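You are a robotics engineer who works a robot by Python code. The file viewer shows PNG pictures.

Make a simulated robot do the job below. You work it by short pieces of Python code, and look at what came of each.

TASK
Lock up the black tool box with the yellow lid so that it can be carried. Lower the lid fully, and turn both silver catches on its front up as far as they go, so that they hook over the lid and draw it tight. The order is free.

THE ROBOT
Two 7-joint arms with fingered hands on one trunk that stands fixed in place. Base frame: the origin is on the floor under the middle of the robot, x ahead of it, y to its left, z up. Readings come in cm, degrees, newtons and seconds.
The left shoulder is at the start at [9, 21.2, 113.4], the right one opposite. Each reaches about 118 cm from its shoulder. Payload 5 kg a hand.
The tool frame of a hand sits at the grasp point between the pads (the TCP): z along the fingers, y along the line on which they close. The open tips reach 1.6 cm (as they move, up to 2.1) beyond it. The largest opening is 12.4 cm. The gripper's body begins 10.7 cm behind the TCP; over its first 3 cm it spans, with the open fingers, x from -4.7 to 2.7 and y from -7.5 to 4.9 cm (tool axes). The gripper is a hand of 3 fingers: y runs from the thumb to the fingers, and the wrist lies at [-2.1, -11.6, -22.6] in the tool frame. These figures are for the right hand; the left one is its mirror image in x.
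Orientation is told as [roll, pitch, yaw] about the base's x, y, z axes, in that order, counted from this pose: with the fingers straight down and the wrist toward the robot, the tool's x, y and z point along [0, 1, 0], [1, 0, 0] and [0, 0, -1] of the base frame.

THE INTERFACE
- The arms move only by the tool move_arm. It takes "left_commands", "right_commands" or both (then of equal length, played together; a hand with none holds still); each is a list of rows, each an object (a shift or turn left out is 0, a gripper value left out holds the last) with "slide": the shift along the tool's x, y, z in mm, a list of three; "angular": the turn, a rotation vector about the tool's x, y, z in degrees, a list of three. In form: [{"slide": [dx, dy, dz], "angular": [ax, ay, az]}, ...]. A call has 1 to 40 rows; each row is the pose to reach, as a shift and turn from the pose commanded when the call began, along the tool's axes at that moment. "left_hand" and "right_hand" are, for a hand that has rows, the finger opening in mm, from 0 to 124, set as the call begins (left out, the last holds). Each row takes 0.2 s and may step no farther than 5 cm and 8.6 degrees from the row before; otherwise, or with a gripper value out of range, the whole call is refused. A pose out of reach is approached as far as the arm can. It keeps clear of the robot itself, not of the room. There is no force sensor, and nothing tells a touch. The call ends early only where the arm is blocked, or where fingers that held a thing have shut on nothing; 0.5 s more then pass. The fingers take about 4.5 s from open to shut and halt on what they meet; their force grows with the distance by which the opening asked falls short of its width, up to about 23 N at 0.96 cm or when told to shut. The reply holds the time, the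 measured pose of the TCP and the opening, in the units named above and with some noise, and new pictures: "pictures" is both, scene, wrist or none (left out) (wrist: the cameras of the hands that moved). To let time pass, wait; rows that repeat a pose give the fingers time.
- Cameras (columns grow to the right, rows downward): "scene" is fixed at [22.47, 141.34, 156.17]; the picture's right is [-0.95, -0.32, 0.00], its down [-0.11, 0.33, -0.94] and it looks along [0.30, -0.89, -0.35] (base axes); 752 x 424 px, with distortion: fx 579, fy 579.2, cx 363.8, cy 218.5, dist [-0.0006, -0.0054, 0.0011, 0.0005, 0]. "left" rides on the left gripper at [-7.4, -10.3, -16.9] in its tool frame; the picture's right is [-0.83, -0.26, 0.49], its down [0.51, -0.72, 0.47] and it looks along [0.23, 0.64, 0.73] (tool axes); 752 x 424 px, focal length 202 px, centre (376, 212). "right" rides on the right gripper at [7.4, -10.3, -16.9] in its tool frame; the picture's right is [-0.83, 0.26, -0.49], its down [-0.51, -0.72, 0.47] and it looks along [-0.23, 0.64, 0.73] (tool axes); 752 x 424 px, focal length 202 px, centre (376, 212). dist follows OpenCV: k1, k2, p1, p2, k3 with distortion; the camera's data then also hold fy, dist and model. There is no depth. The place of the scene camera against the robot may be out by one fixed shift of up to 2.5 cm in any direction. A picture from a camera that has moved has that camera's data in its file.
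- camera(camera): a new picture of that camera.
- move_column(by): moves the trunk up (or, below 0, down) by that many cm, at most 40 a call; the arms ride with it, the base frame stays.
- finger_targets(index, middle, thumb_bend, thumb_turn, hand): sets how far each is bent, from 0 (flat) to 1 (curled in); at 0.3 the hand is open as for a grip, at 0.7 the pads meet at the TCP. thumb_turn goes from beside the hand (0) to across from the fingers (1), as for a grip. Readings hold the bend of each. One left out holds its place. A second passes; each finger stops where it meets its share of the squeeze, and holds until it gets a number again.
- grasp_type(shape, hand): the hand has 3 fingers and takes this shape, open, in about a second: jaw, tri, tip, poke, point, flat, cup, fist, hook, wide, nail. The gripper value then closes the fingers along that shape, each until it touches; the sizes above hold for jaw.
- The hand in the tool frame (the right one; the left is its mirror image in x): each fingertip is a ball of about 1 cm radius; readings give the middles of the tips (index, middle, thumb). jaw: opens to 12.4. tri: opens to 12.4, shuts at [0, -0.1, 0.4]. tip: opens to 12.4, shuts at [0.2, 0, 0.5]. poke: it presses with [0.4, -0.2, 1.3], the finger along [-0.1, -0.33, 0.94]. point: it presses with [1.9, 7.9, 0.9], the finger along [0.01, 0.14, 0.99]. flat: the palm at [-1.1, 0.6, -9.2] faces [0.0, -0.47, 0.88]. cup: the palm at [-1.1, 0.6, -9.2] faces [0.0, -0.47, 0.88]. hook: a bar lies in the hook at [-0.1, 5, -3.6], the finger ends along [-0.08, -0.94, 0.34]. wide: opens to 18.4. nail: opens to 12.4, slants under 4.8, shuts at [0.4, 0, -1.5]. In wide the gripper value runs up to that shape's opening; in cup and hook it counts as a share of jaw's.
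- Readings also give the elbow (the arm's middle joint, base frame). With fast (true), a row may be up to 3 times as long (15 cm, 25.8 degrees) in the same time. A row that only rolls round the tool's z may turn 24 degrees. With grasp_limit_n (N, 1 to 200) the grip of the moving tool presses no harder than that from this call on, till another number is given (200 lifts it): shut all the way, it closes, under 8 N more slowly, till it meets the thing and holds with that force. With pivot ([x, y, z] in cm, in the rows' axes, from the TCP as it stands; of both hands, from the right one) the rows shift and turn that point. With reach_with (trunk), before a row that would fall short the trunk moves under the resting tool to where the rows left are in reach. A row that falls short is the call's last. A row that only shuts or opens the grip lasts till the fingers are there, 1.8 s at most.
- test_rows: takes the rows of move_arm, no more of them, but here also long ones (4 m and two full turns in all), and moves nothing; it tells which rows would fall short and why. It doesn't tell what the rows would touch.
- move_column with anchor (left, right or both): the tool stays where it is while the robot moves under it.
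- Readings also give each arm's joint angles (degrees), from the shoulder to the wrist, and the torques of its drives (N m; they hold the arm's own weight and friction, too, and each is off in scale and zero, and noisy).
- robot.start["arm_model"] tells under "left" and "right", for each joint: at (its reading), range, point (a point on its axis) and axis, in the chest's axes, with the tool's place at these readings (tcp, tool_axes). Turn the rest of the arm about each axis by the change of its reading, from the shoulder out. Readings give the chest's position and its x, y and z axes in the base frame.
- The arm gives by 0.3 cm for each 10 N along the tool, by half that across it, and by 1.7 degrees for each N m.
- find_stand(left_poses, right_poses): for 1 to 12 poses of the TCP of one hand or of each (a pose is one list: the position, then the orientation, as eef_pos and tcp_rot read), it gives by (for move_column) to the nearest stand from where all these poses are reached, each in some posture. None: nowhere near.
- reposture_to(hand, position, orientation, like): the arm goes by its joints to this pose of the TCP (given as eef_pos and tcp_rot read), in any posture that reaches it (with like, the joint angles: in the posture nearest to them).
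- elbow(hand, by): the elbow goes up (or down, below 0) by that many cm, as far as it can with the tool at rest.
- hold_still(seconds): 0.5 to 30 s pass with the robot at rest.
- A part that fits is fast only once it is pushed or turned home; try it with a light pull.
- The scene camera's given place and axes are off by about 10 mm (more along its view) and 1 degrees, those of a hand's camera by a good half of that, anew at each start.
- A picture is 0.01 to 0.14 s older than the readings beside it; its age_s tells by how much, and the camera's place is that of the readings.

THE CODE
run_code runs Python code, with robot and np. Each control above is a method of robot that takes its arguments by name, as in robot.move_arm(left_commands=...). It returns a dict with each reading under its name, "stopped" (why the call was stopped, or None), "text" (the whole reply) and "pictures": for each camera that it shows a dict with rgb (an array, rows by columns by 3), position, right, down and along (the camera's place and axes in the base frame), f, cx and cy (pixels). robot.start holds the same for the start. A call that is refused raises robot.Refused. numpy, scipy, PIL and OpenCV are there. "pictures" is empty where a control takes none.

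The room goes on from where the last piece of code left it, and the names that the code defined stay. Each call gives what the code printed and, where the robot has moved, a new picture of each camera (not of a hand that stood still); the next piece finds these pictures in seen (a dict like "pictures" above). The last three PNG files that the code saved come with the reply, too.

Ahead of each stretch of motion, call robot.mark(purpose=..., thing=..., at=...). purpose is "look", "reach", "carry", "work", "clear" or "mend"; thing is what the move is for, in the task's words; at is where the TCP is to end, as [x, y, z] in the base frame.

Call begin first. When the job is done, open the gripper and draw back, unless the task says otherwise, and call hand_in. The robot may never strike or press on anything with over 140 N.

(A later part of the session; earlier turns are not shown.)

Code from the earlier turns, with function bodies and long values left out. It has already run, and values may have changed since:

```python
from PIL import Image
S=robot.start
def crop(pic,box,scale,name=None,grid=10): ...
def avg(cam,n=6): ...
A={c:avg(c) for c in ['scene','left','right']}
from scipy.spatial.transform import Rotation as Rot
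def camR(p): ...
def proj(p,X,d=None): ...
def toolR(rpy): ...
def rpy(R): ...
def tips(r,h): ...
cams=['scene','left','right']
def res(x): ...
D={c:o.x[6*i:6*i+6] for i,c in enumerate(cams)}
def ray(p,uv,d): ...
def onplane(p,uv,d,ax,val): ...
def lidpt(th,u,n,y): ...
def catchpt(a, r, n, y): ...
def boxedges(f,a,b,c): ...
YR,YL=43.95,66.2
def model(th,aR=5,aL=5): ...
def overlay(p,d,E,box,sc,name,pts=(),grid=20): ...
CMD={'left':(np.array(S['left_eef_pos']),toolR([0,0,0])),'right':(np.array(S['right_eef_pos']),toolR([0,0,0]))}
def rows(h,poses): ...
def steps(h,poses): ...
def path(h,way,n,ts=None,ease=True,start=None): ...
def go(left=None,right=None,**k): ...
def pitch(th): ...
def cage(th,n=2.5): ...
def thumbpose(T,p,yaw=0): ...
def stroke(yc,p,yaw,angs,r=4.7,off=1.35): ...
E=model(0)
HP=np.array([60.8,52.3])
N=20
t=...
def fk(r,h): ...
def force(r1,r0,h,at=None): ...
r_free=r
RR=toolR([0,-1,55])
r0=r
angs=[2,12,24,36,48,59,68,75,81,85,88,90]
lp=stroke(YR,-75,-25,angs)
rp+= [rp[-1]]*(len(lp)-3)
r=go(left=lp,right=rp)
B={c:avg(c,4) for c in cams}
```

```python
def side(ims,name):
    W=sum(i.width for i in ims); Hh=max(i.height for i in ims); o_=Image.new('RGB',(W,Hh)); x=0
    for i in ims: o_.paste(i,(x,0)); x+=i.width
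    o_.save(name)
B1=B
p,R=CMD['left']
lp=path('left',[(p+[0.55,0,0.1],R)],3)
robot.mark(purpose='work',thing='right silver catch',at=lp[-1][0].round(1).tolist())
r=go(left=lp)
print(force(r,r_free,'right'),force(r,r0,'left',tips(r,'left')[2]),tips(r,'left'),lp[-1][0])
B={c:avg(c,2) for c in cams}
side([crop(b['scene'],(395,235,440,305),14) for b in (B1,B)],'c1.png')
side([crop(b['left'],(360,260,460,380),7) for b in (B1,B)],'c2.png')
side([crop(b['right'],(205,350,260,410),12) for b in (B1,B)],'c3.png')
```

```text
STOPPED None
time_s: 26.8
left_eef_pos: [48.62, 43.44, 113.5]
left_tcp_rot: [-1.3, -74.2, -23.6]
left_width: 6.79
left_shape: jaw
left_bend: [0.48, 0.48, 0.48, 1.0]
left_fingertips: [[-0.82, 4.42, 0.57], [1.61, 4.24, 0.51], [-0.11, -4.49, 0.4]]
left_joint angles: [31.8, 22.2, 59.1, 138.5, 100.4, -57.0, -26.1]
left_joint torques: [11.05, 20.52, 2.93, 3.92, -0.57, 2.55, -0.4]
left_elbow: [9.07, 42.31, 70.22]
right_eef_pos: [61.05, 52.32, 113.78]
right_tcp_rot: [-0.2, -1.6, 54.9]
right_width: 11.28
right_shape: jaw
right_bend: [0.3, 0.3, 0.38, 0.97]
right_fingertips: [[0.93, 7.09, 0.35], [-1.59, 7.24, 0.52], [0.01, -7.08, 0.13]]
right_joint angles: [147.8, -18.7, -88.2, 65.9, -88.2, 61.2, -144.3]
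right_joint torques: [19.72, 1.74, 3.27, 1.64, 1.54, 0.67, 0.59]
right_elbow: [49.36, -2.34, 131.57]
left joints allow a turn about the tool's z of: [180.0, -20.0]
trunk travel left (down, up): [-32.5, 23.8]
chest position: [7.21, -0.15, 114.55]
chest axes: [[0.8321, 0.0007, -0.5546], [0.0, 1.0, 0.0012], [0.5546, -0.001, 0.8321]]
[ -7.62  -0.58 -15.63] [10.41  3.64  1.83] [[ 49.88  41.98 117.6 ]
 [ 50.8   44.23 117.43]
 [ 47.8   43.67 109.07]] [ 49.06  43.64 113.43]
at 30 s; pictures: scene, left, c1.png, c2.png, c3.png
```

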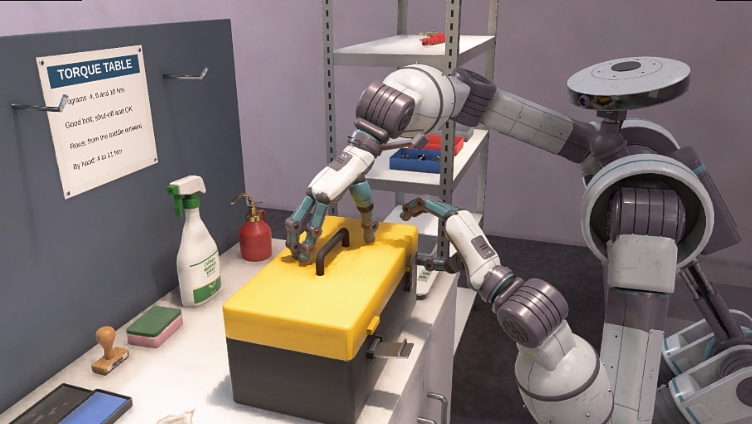

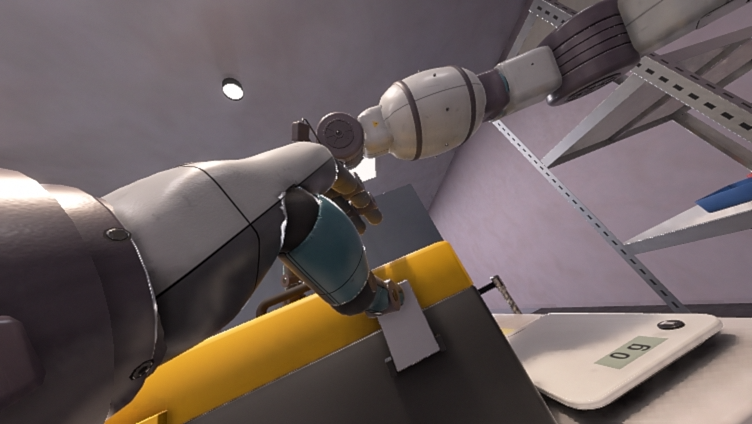

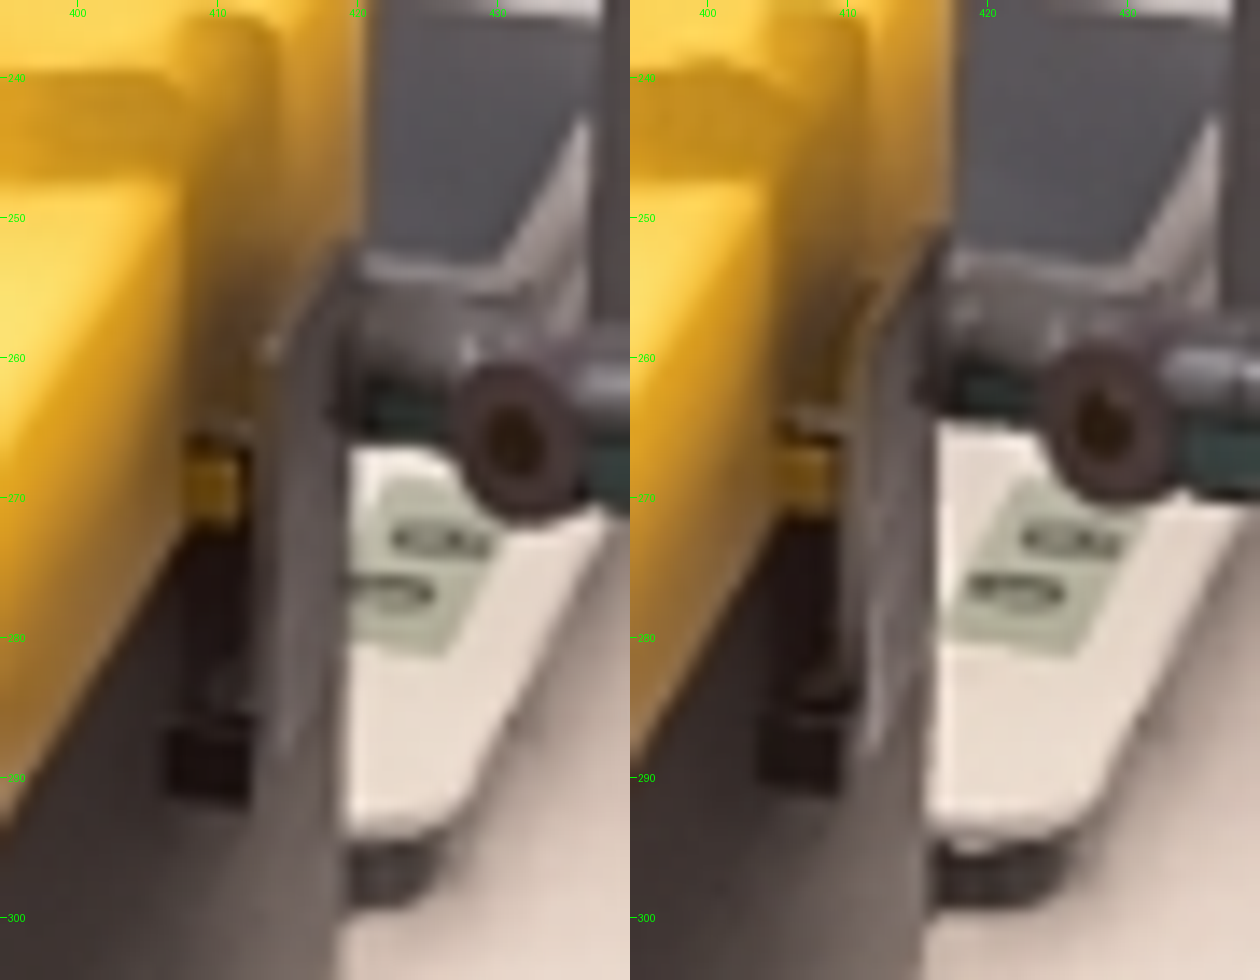

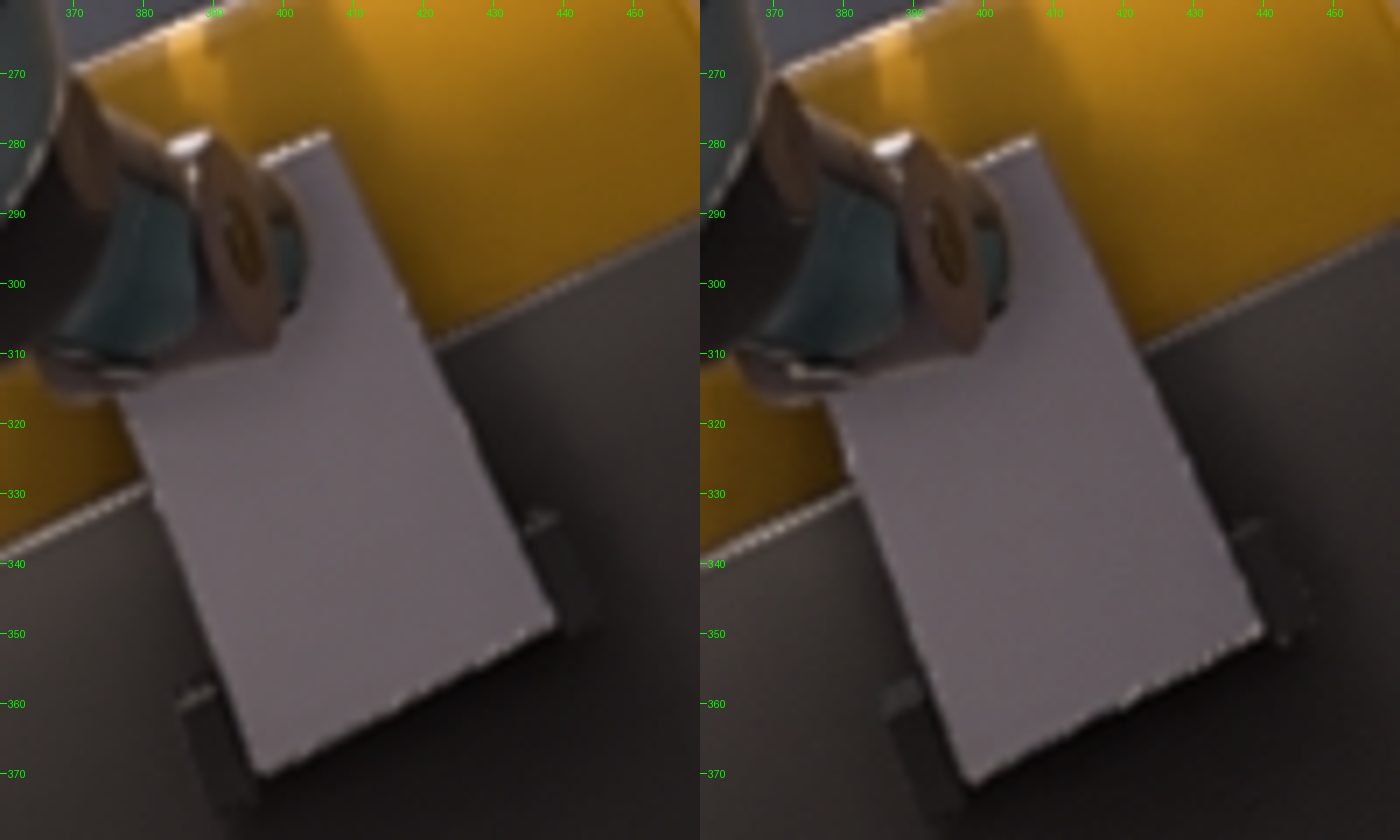

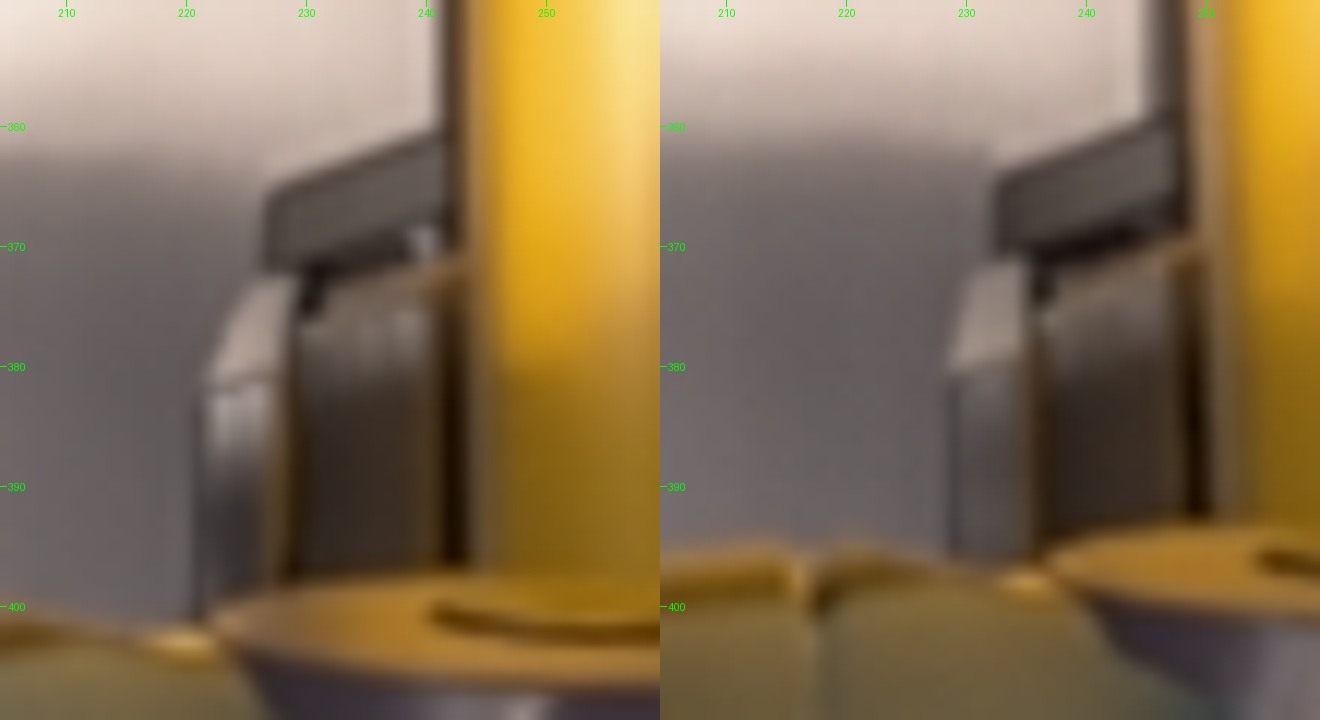

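```python
import cv2
B=dict(B); B['scene']=avg('scene',2)
def shift(a,b,box):
    g=lambda p: cv2.resize(cv2.cvtColor(p['rgb'],cv2.COLOR_RGB2GRAY),None,fx=4,fy=4,interpolation=cv2.INTER_CUBIC)
    x0,y0,x1,y1=[4*v for v in box]; m=cv2.matchTemplate(g(b)[y0-32:y1+32,x0-32:x1+32],g(a)[y0:y1,x0:x1],cv2.TM_CCOEFF_NORMED)
    return (np.array(cv2.minMaxLoc(m)[3])-32)/4
sh=shift(A['scene'],B['scene'],(392,338,418,363)); print(sh)
dd=onplane(A['scene'],np.array([408.3,357.7])+sh,D['scene'],2,104.8)-onplane(A['scene'],(408.3,357.7),D['scene'],2,104.8); print(dd)
PV=np.array([49.2+dd[0],104.25])
lp=path('left',[thumbpose([45.3,46.5,108.3],-75,-23),thumbpose([44.8,55,104],-75,-14),thumbpose([44.9,61,102.4],-75,-7),thumbpose([45.0,YL,102.4],-75,-3)],13)
st=stroke(YL,-75,-3,angs)
print(steps('left',lp+st),robot.test_rows(left_commands=rows('left',lp+st))['text'])
```

```text
[-1.5  -1.25]
[ 0.3  -0.23  0.  ]
(np.float64(2.5803962368475477), np.float64(2.663677818407714)) every row is in reach
left fingertips at the last pose, as now bent (base frame): [[50.4, 65.2, 117.4], [50.5, 67.6, 117.3], [48.1, 66.1, 108.9]]
at 33 s; pictures: scene
```

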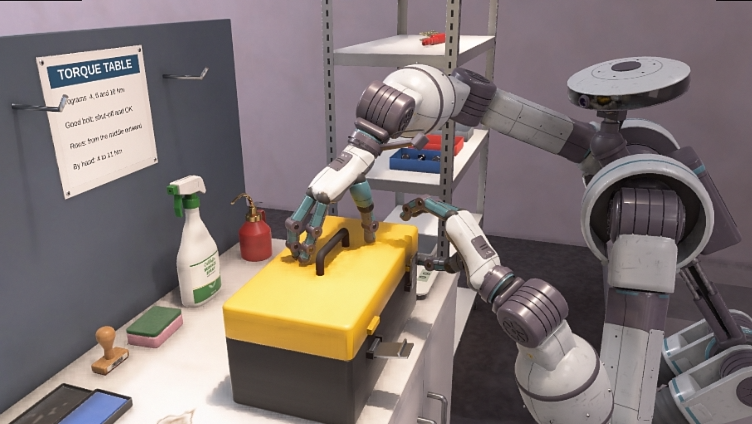

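```python
robot.mark(purpose='reach',thing='left silver catch',at=lp[-1][0].round(1).tolist())
r0=go(left=lp,pictures='scene')
sh2=shift(A['scene'],r0['pictures']['scene'],(364,345,384,363)); print(sh2,tips(r0,'left'))
crop(r0['pictures']['scene'],(350,220,480,400),6,'c1.png')
if r0['stopped'] is None and np.linalg.norm(tips(r0,'left')[2]-[45,YL,102.4])<0.7:
    robot.mark(purpose='work',thing='left silver catch',at=st[-1][0].round(1).tolist())
    r=go(left=st)
    print(force(r,r_free,'right'),force(r,r0,'left',tips(r,'left')[2]),tips(r,'left'),st[-1][0])
    B={c:avg(c,2) for c in cams}
    crop(B['scene'],(340,240,450,380),8,'c2.png')
    side([crop(B['right'],(200,130,280,424),4),crop(B['left'],(350,240,520,424),6)],'c3.png')
```

```text
STOPPED None
time_s: 37.6
left_eef_pos: [45.66, 66.08, 106.67]
left_tcp_rot: [0.0, -75.2, -3.1]
left_width: 6.79
left_shape: jaw
left_bend: [0.48, 0.48, 0.48, 1.0]
left_fingertips: [[-0.82, 4.42, 0.57], [1.61, 4.24, 0.51], [-0.01, -4.47, 0.42]]
left_joint angles: [31.5, 20.6, 72.9, 121.2, 100.7, -58.7, -44.3]
left_joint torques: [7.47, 25.44, 3.68, 10.77, 1.0, 1.51, 0.1]
left_elbow: [8.1, 41.23, 69.67]
right_eef_pos: [61.04, 52.29, 113.77]
right_tcp_rot: [-0.1, -1.6, 55.3]
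right_width: 11.21
right_shape: jaw
right_bend: [0.3, 0.3, 0.38, 0.97]
right_fingertips: [[0.93, 7.09, 0.35], [-1.71, 7.18, 0.56], [0.21, -6.98, 0.08]]
right_joint angles: [147.7, -18.6, -88.1, 66.0, -88.1, 61.2, -144.6]
right_joint torques: [18.79, 2.1, 3.6, 0.63, 0.82, 0.48, 0.51]
right_elbow: [49.36, -2.34, 131.57]
left joints allow a turn about the tool's z of: [160.0, -170.0]
trunk travel left (down, up): [-32.5, 23.8]
chest position: [7.26, 0.02, 114.48]
chest axes: [[0.8319, 0.0007, -0.5549], [0.0, 1.0, 0.0012], [0.5549, -0.001, 0.8319]]
[-1.25 -1.  ] [[ 47.29  65.17 110.8 ]
 [ 47.32  67.6  110.64]
 [ 44.92  66.11 102.24]]
STOPPED None
time_s: 40.9
left_eef_pos: [48.45, 66.05, 113.4]
left_tcp_rot: [0.0, -74.6, -3.1]
left_width: 6.98
left_shape: jaw
left_bend: [0.48, 0.48, 0.47, 1.0]
left_fingertips: [[-0.82, 4.42, 0.57], [1.61, 4.24, 0.51], [-0.02, -4.59, 0.32]]
left_joint angles: [32.6, 28.5, 69.3, 121.8, 94.8, -54.6, -34.6]
left_joint torques: [9.18, 28.75, 2.13, 7.7, 0.52, 1.97, -0.01]
left_elbow: [9.23, 46.9, 73.0]
right_eef_pos: [60.86, 52.11, 113.66]
right_tcp_rot: [-0.1, -1.3, 55.0]
right_width: 11.21
right_shape: jaw
right_bend: [0.3, 0.3, 0.38, 0.97]
right_fingertips: [[0.93, 7.09, 0.35], [-1.62, 7.27, 0.49], [0.09, -6.85, 0.21]]
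right_joint angles: [147.7, -18.7, -88.1, 65.9, -88.1, 61.4, -144.5]
right_joint torques: [19.48, 2.5, 3.96, 1.32, 1.03, 0.15, 0.62]
right_elbow: [49.36, -2.34, 131.57]
left joints allow a turn about the tool's z of: [170.0, -170.0]
trunk travel left (down, up): [-32.5, 23.8]
chest position: [7.09, -0.11, 114.56]
chest axes: [[0.8323, 0.0008, -0.5544], [0.0, 1.0, 0.0014], [0.5544, -0.0011, 0.8323]]
[ -6.04   1.42 -14.76] [7.46 2.72 1.01] [[ 50.13  65.14 117.51]
 [ 50.15  67.57 117.35]
 [ 47.54  66.08 108.89]] [ 48.87  66.16 113.33]
at 44 s; pictures: scene, left, c1.png, c2.png, c3.png
```

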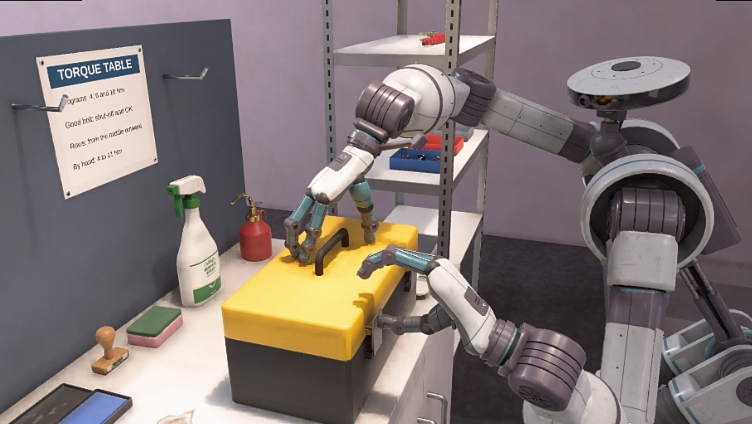

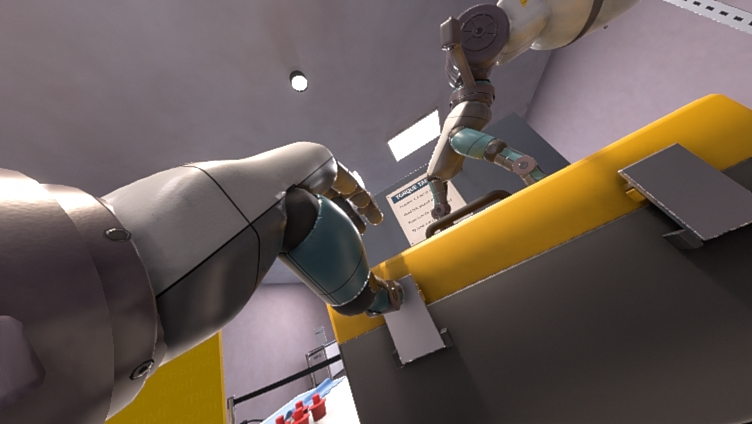

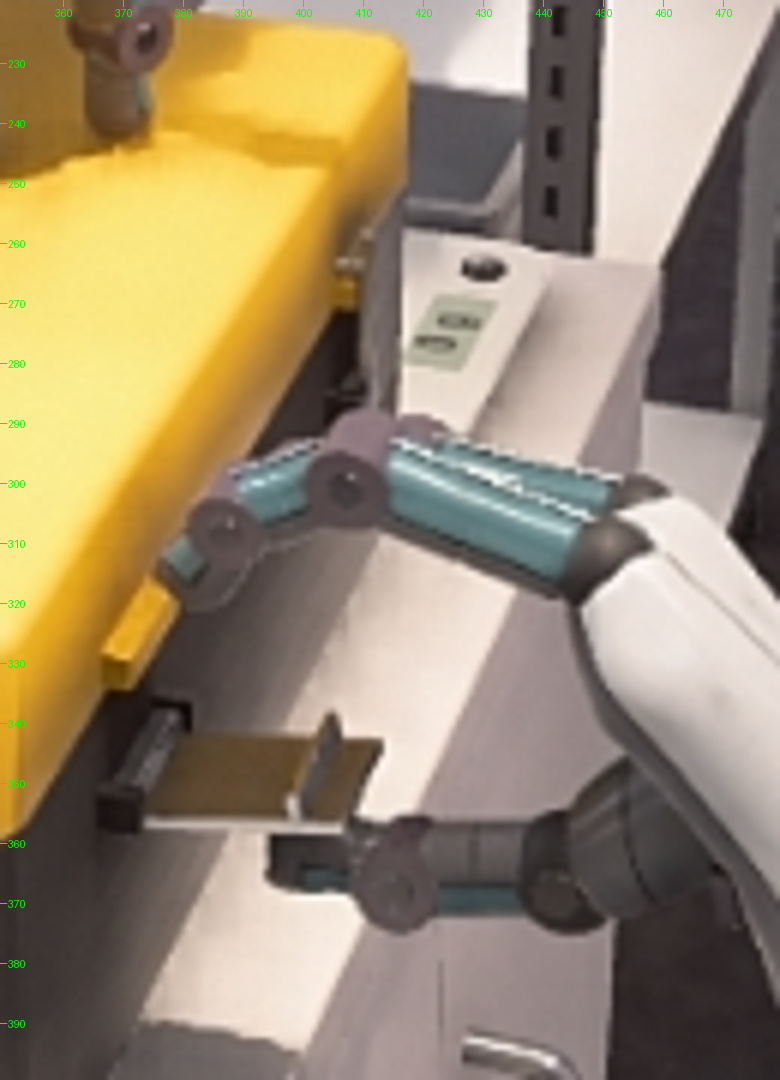

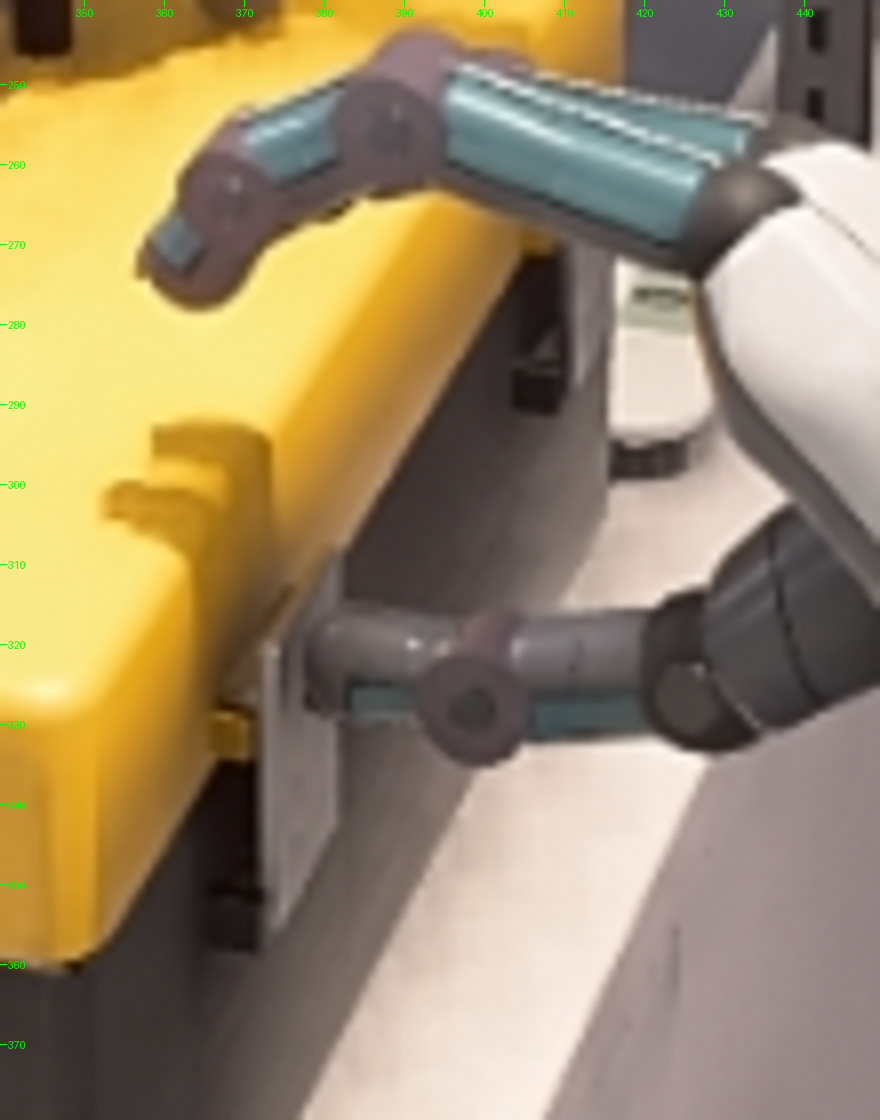

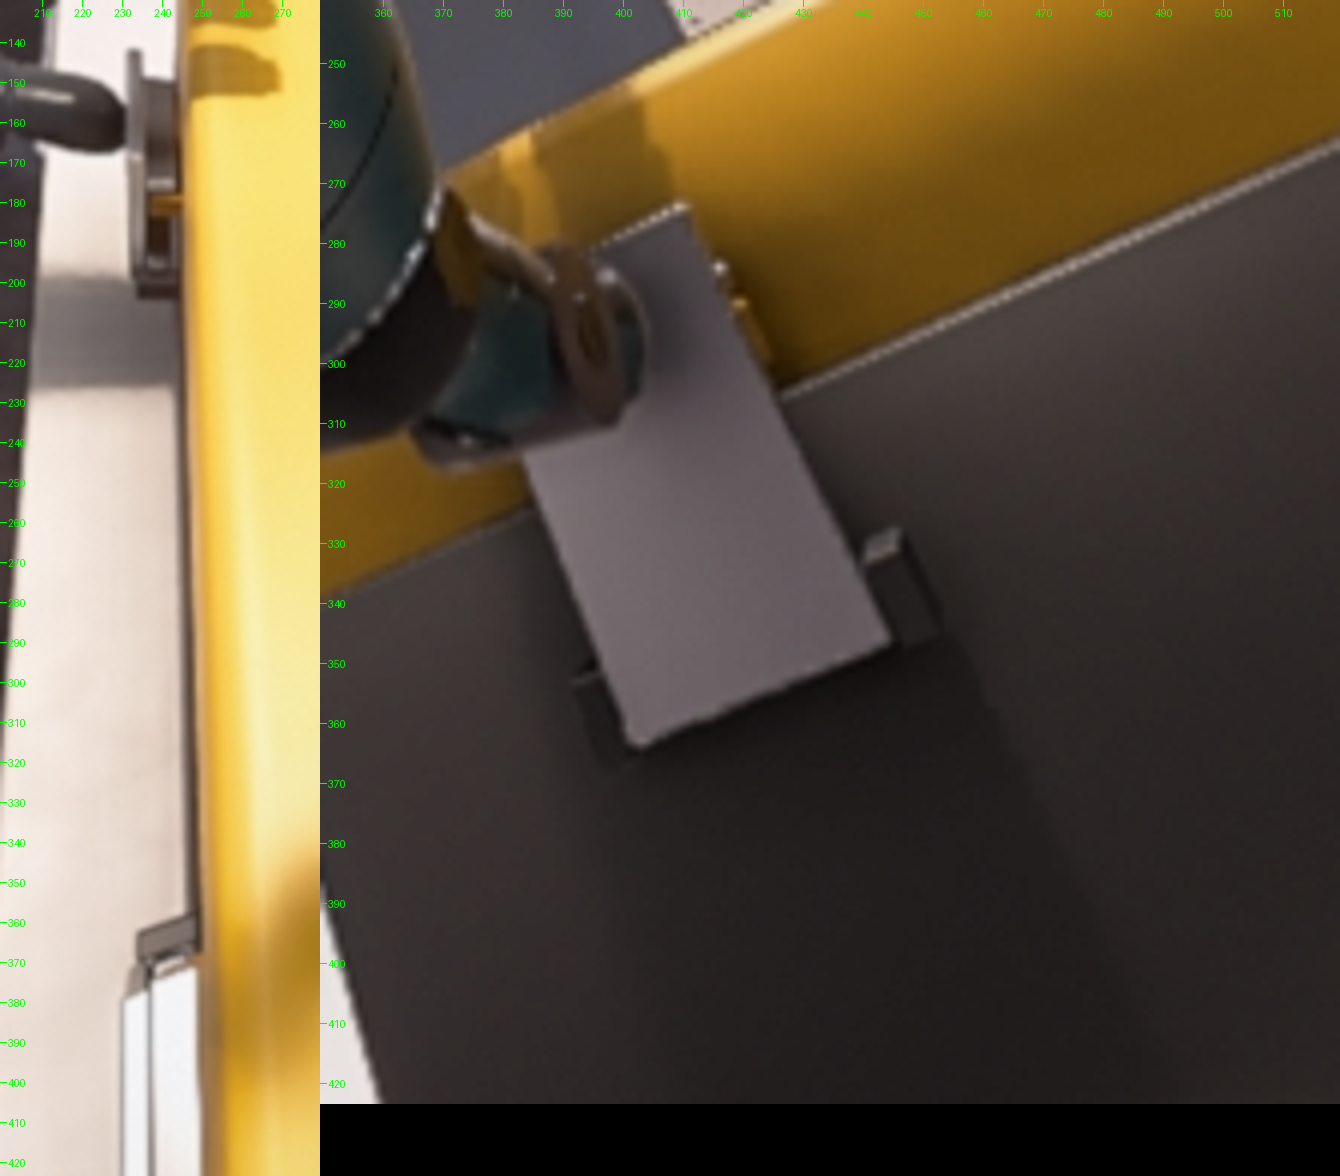

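```python
side([crop(B['right'],(220,135,260,210),16,None,5),crop(B['right'],(220,349,260,424),16,None,5)],'c1.png')
side([crop(B['scene'],(355,300,395,365),16,None,5),crop(B['left'],(605,130,752,260),6)],'c2.png')
print(B['right']['position'])
for z,uv in [(110.1,(231.3,142)),(110.1,(231.5,168)),(104.2,(232.8,198)),(109,(243.3,175)),(108.3,(244.8,180)),(110.1,(229.7,379)),(104.2,(233,370)),(109,(248.6,375)),(108.3,(250.3,368))]:
    print(z,uv,onplane(B['right'],uv,D['right'],2,z))
```

```text
[ 48.81  47.64 130.36]
110.1 (231.3, 142) [ 48.64  67.71 110.1 ]
110.1 (231.5, 168) [ 48.7   64.04 110.1 ]
104.2 (232.8, 198) [ 48.77  64.08 104.2 ]
109 (243.3, 175) [ 49.76  64.12 109.  ]
108.3 (244.8, 180) [ 49.92  63.96 108.3 ]
110.1 (229.7, 379) [ 48.79  45.77 110.1 ]
104.2 (233, 370) [ 48.94  45.86 104.2 ]
109 (248.6, 375) [ 49.92  45.49 109.  ]
108.3 (250.3, 368) [ 50.07  45.83 108.3 ]
at 44 s; pictures: c1.png, c2.png
```

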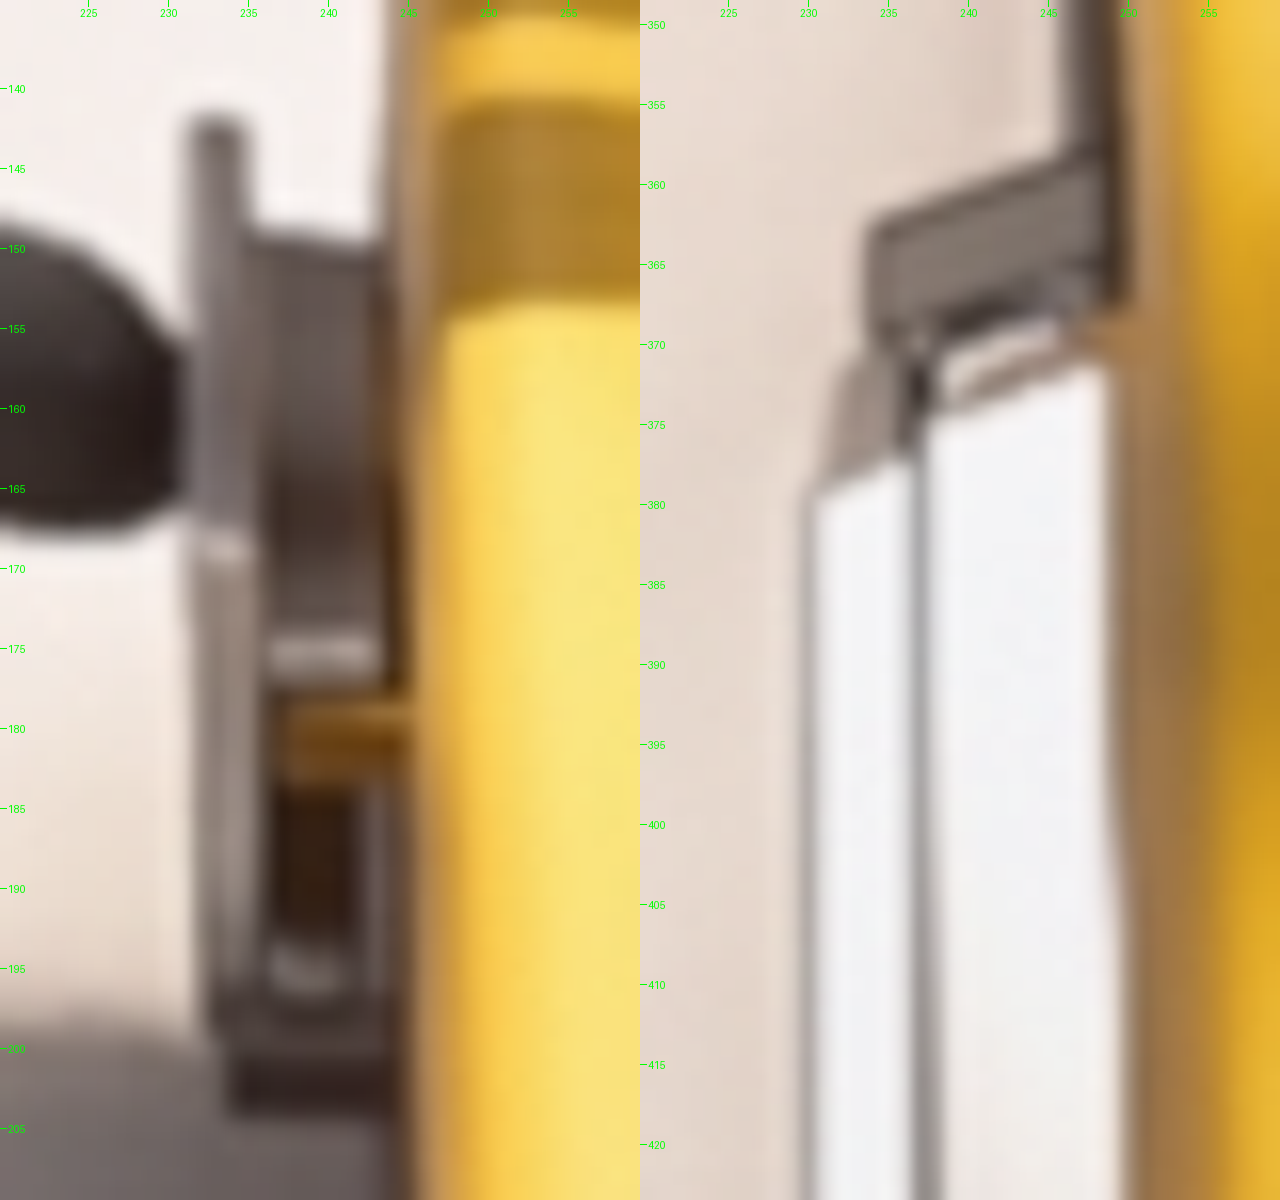

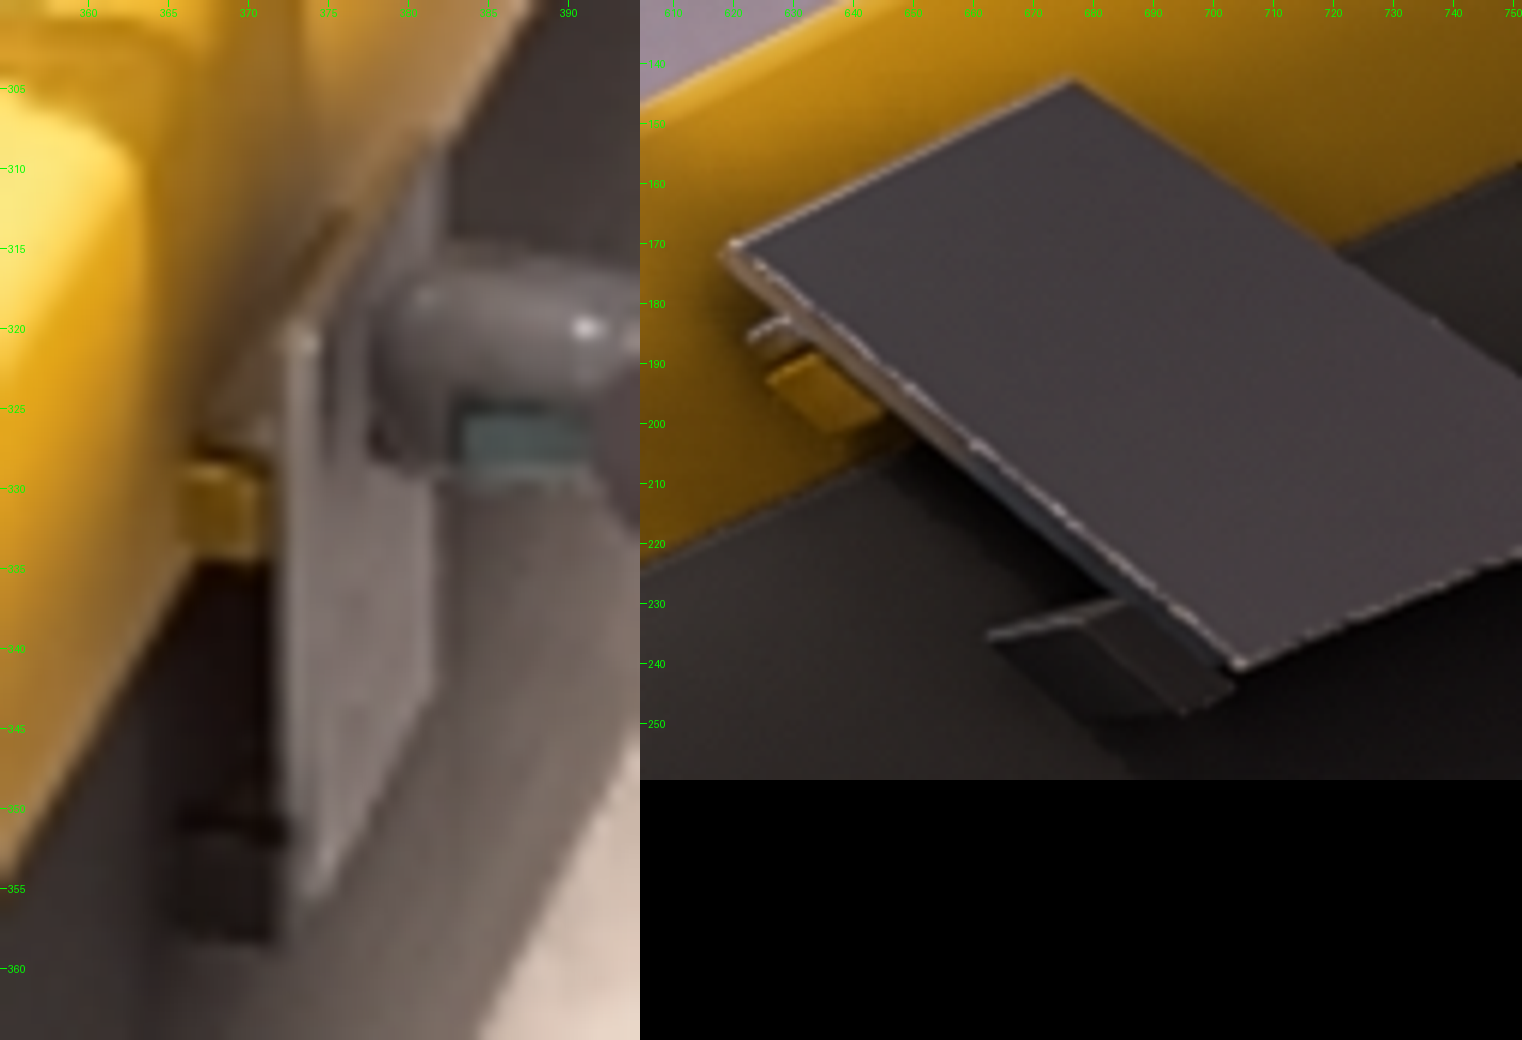

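```python
N=12
p,R=CMD['left']
lp=path('left',[(p+[-3,0.3,0.3],R),([38.5,70,117],toolR([0,-70,-12]))],N)
rp=[CMD['right']]*2+path('right',[([60.8,52,119.5],RR),([58.5,42,130],toolR([0,0,47]))],N-2)
t=robot.test_rows(left_commands=rows('left',lp),right_commands=rows('right',rp))['text']; print(t,steps('left',lp),steps('right',rp))
if t.startswith('every row'):
    robot.mark(purpose='clear',thing='black tool box',at=lp[-1][0].round(1).tolist())
    r=go(left=lp,right=rp,left_hand=124,right_hand=124)
    B={c:avg(c,4) for c in cams}
    crop(B['scene'],(210,200,440,424),5,'c1.png')
    crop(B['left'],(340,150,752,424),3,'c2.png',20)
    crop(B['right'],(150,60,400,330),4,'c3.png',20)
```

```text
every row is in reach
left fingertips at the last pose, as now bent (base frame): [[40.2, 68.7, 120.9], [40.7, 71.1, 120.8], [37.3, 70.2, 112.7]]
right fingertips at the last pose, as now bent (base frame): [[62.8, 47.8, 129.6], [64.6, 46.3, 129.5], [53.7, 37.0, 129.9]] (np.float64(1.2890598752975464), np.float64(1.6872308441346384)) (np.float64(2.660504547168905), np.float64(1.7006230273067453))
STOPPED None
time_s: 49.8
left_eef_pos: [38.39, 69.98, 116.89]
left_tcp_rot: [-0.2, -70.0, -11.6]
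left_width: 11.91
left_shape: jaw
left_bend: [0.3, 0.3, 0.33, 0.97]
left_fingertips: [[-0.86, 7.08, 0.4], [1.55, 7.2, 0.48], [0.08, -7.22, 0.19]]
left_joint angles: [26.9, 37.4, 83.4, 113.9, 110.2, -69.3, -32.8]
left_joint torques: [3.03, 33.74, 4.7, 7.33, 0.97, 1.69, 0.1]
left_elbow: [4.89, 53.21, 77.82]
right_eef_pos: [58.7, 41.86, 129.93]
right_tcp_rot: [0.0, -0.4, 46.8]
right_width: 11.88
right_shape: jaw
right_bend: [0.3, 0.3, 0.33, 0.97]
right_fingertips: [[0.93, 7.09, 0.35], [-1.6, 7.06, 0.51], [0.01, -7.29, 0.2]]
right_joint angles: [159.1, -8.6, -80.9, 71.6, -81.1, 74.0, -139.3]
right_joint torques: [24.82, 10.49, 7.24, -8.36, -1.18, -0.82, 0.49]
right_elbow: [46.57, -10.47, 140.5]
left joints allow a turn about the tool's z of: [150.0, -180.0]
right joints allow a turn about the tool's z of: [30.0, -30.0]
trunk travel left (down, up): [-32.5, 23.8]
chest position: [7.19, -0.03, 114.45]
chest axes: [[0.8309, -0.0001, -0.5564], [0.0, 1.0, 0.0], [0.5564, 0.0, 0.8309]]
at 50 s; pictures: scene, right, left, c1.png, c2.png, c3.png
```

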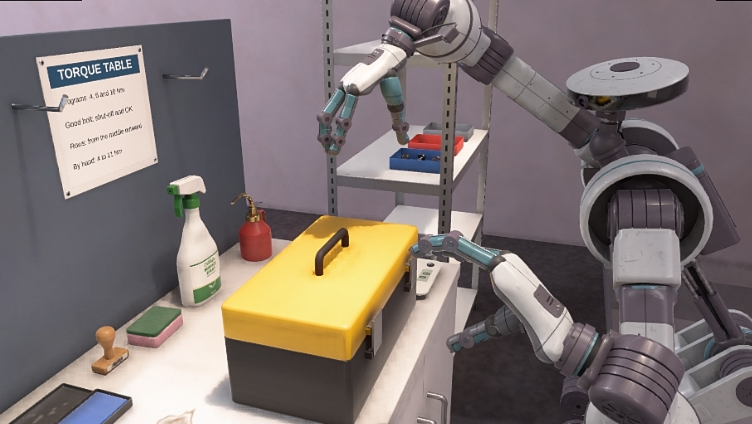

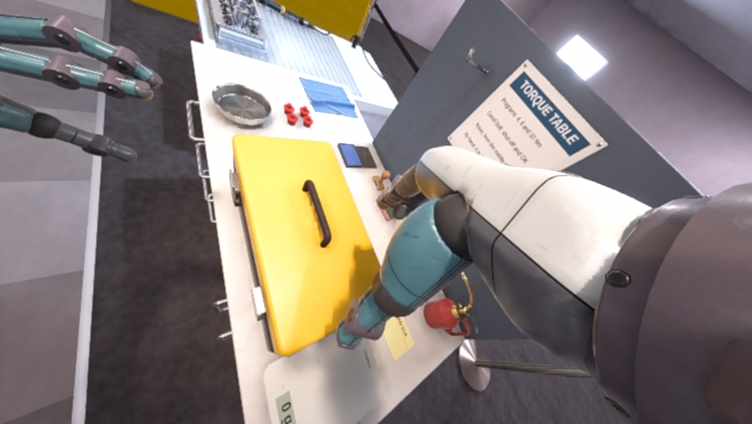

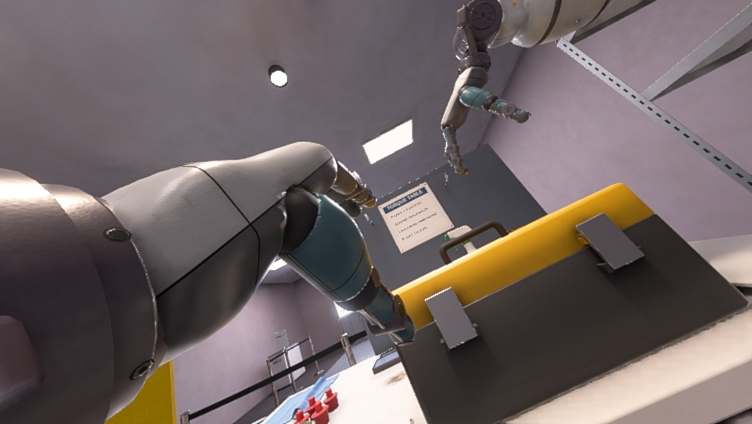

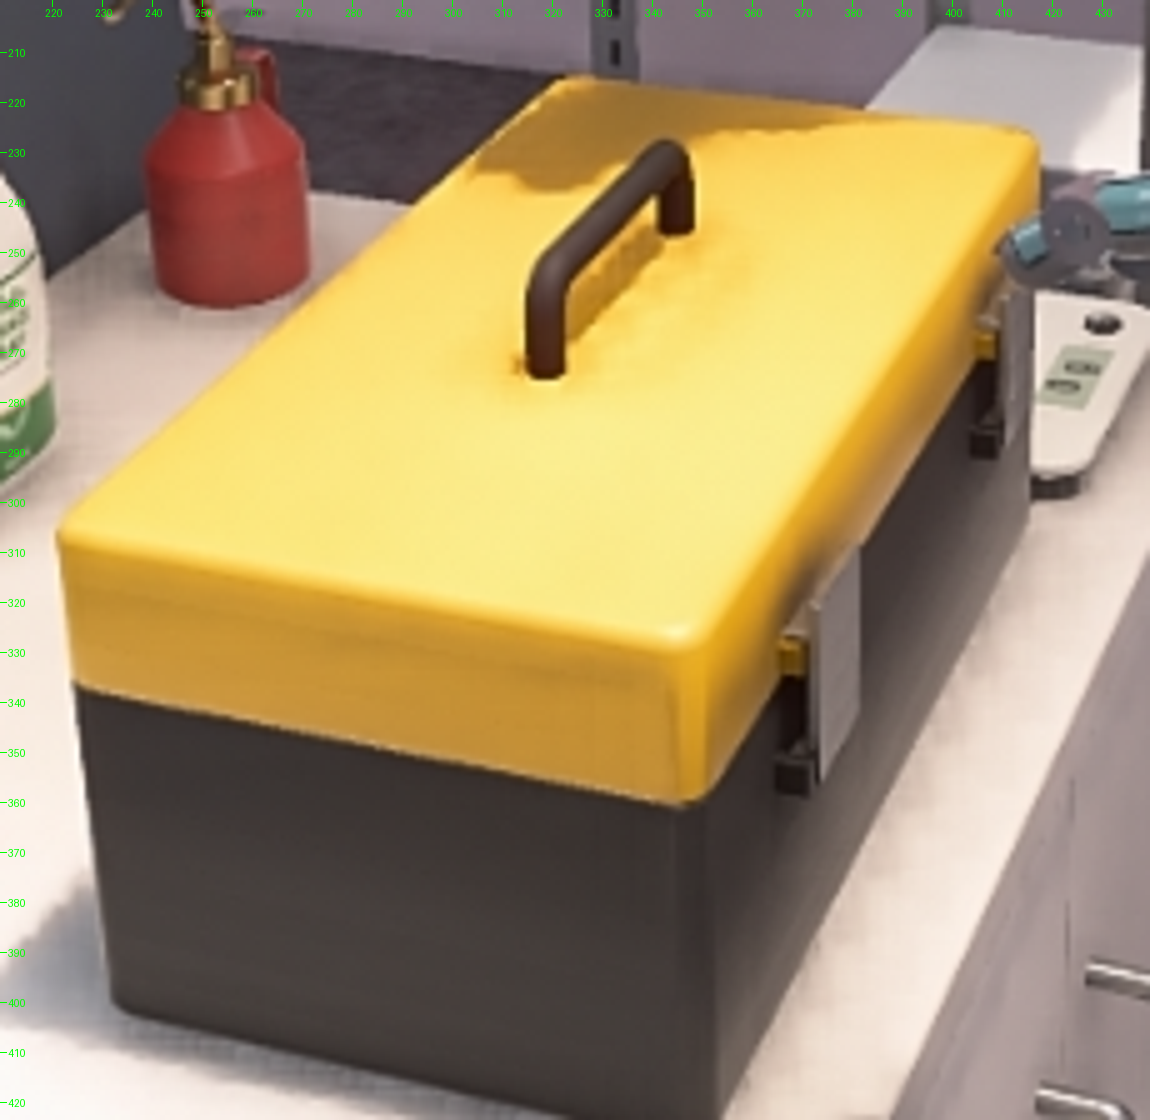

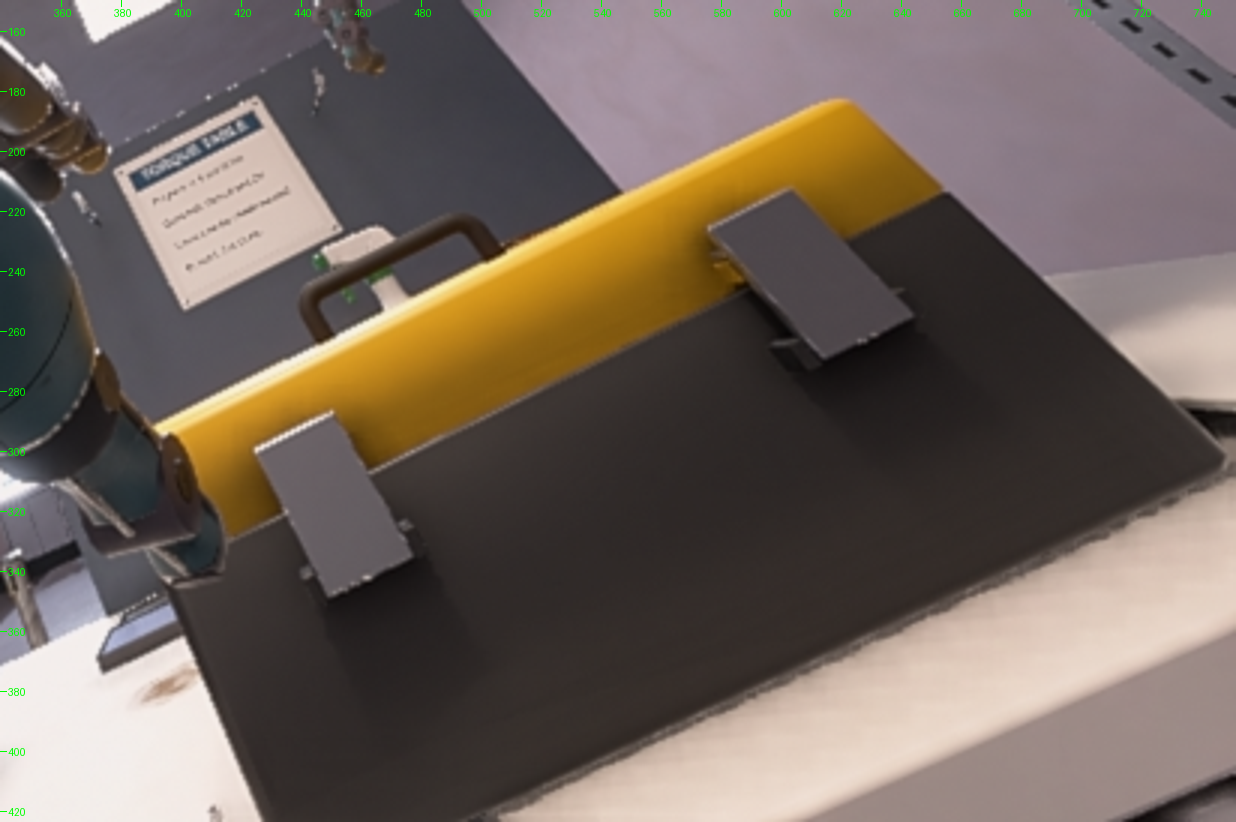

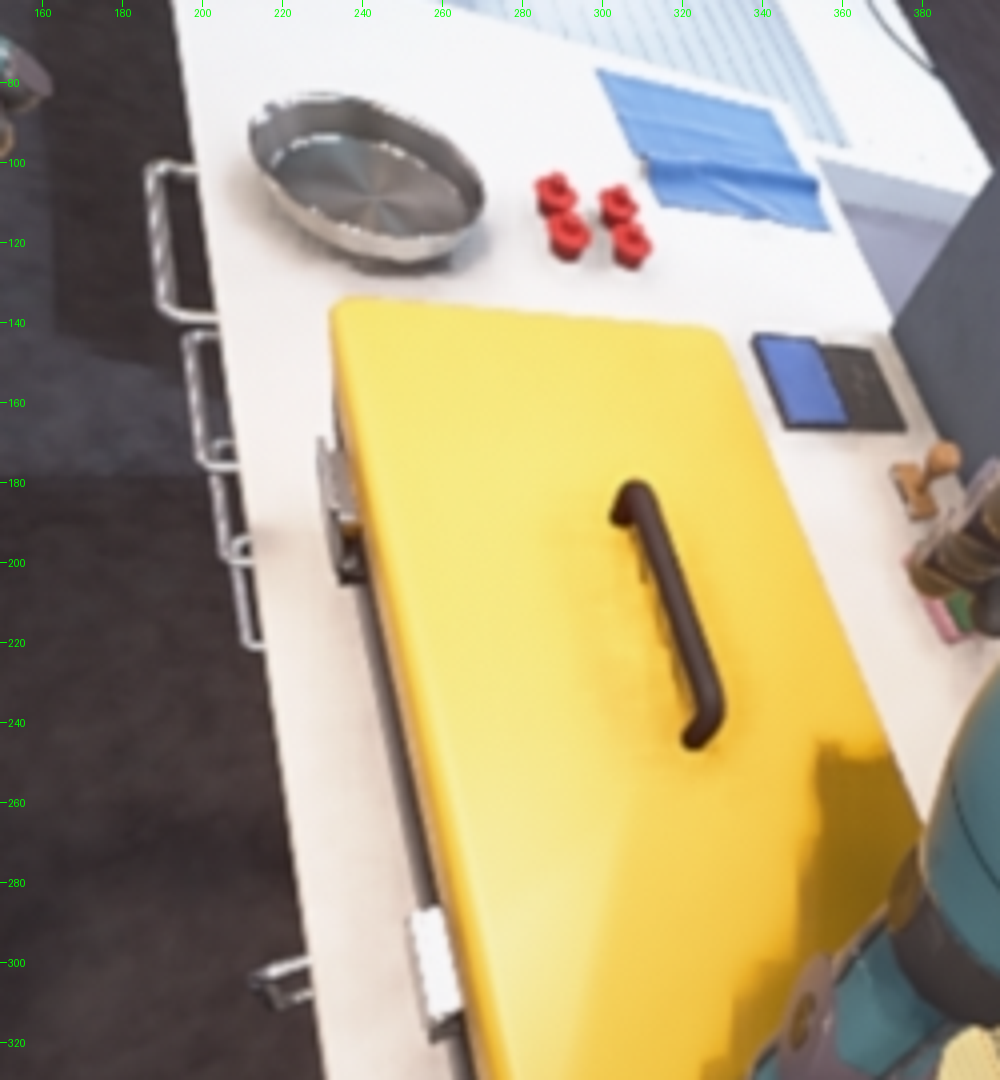

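Request:
hand_in()

```text
Handed in.
```

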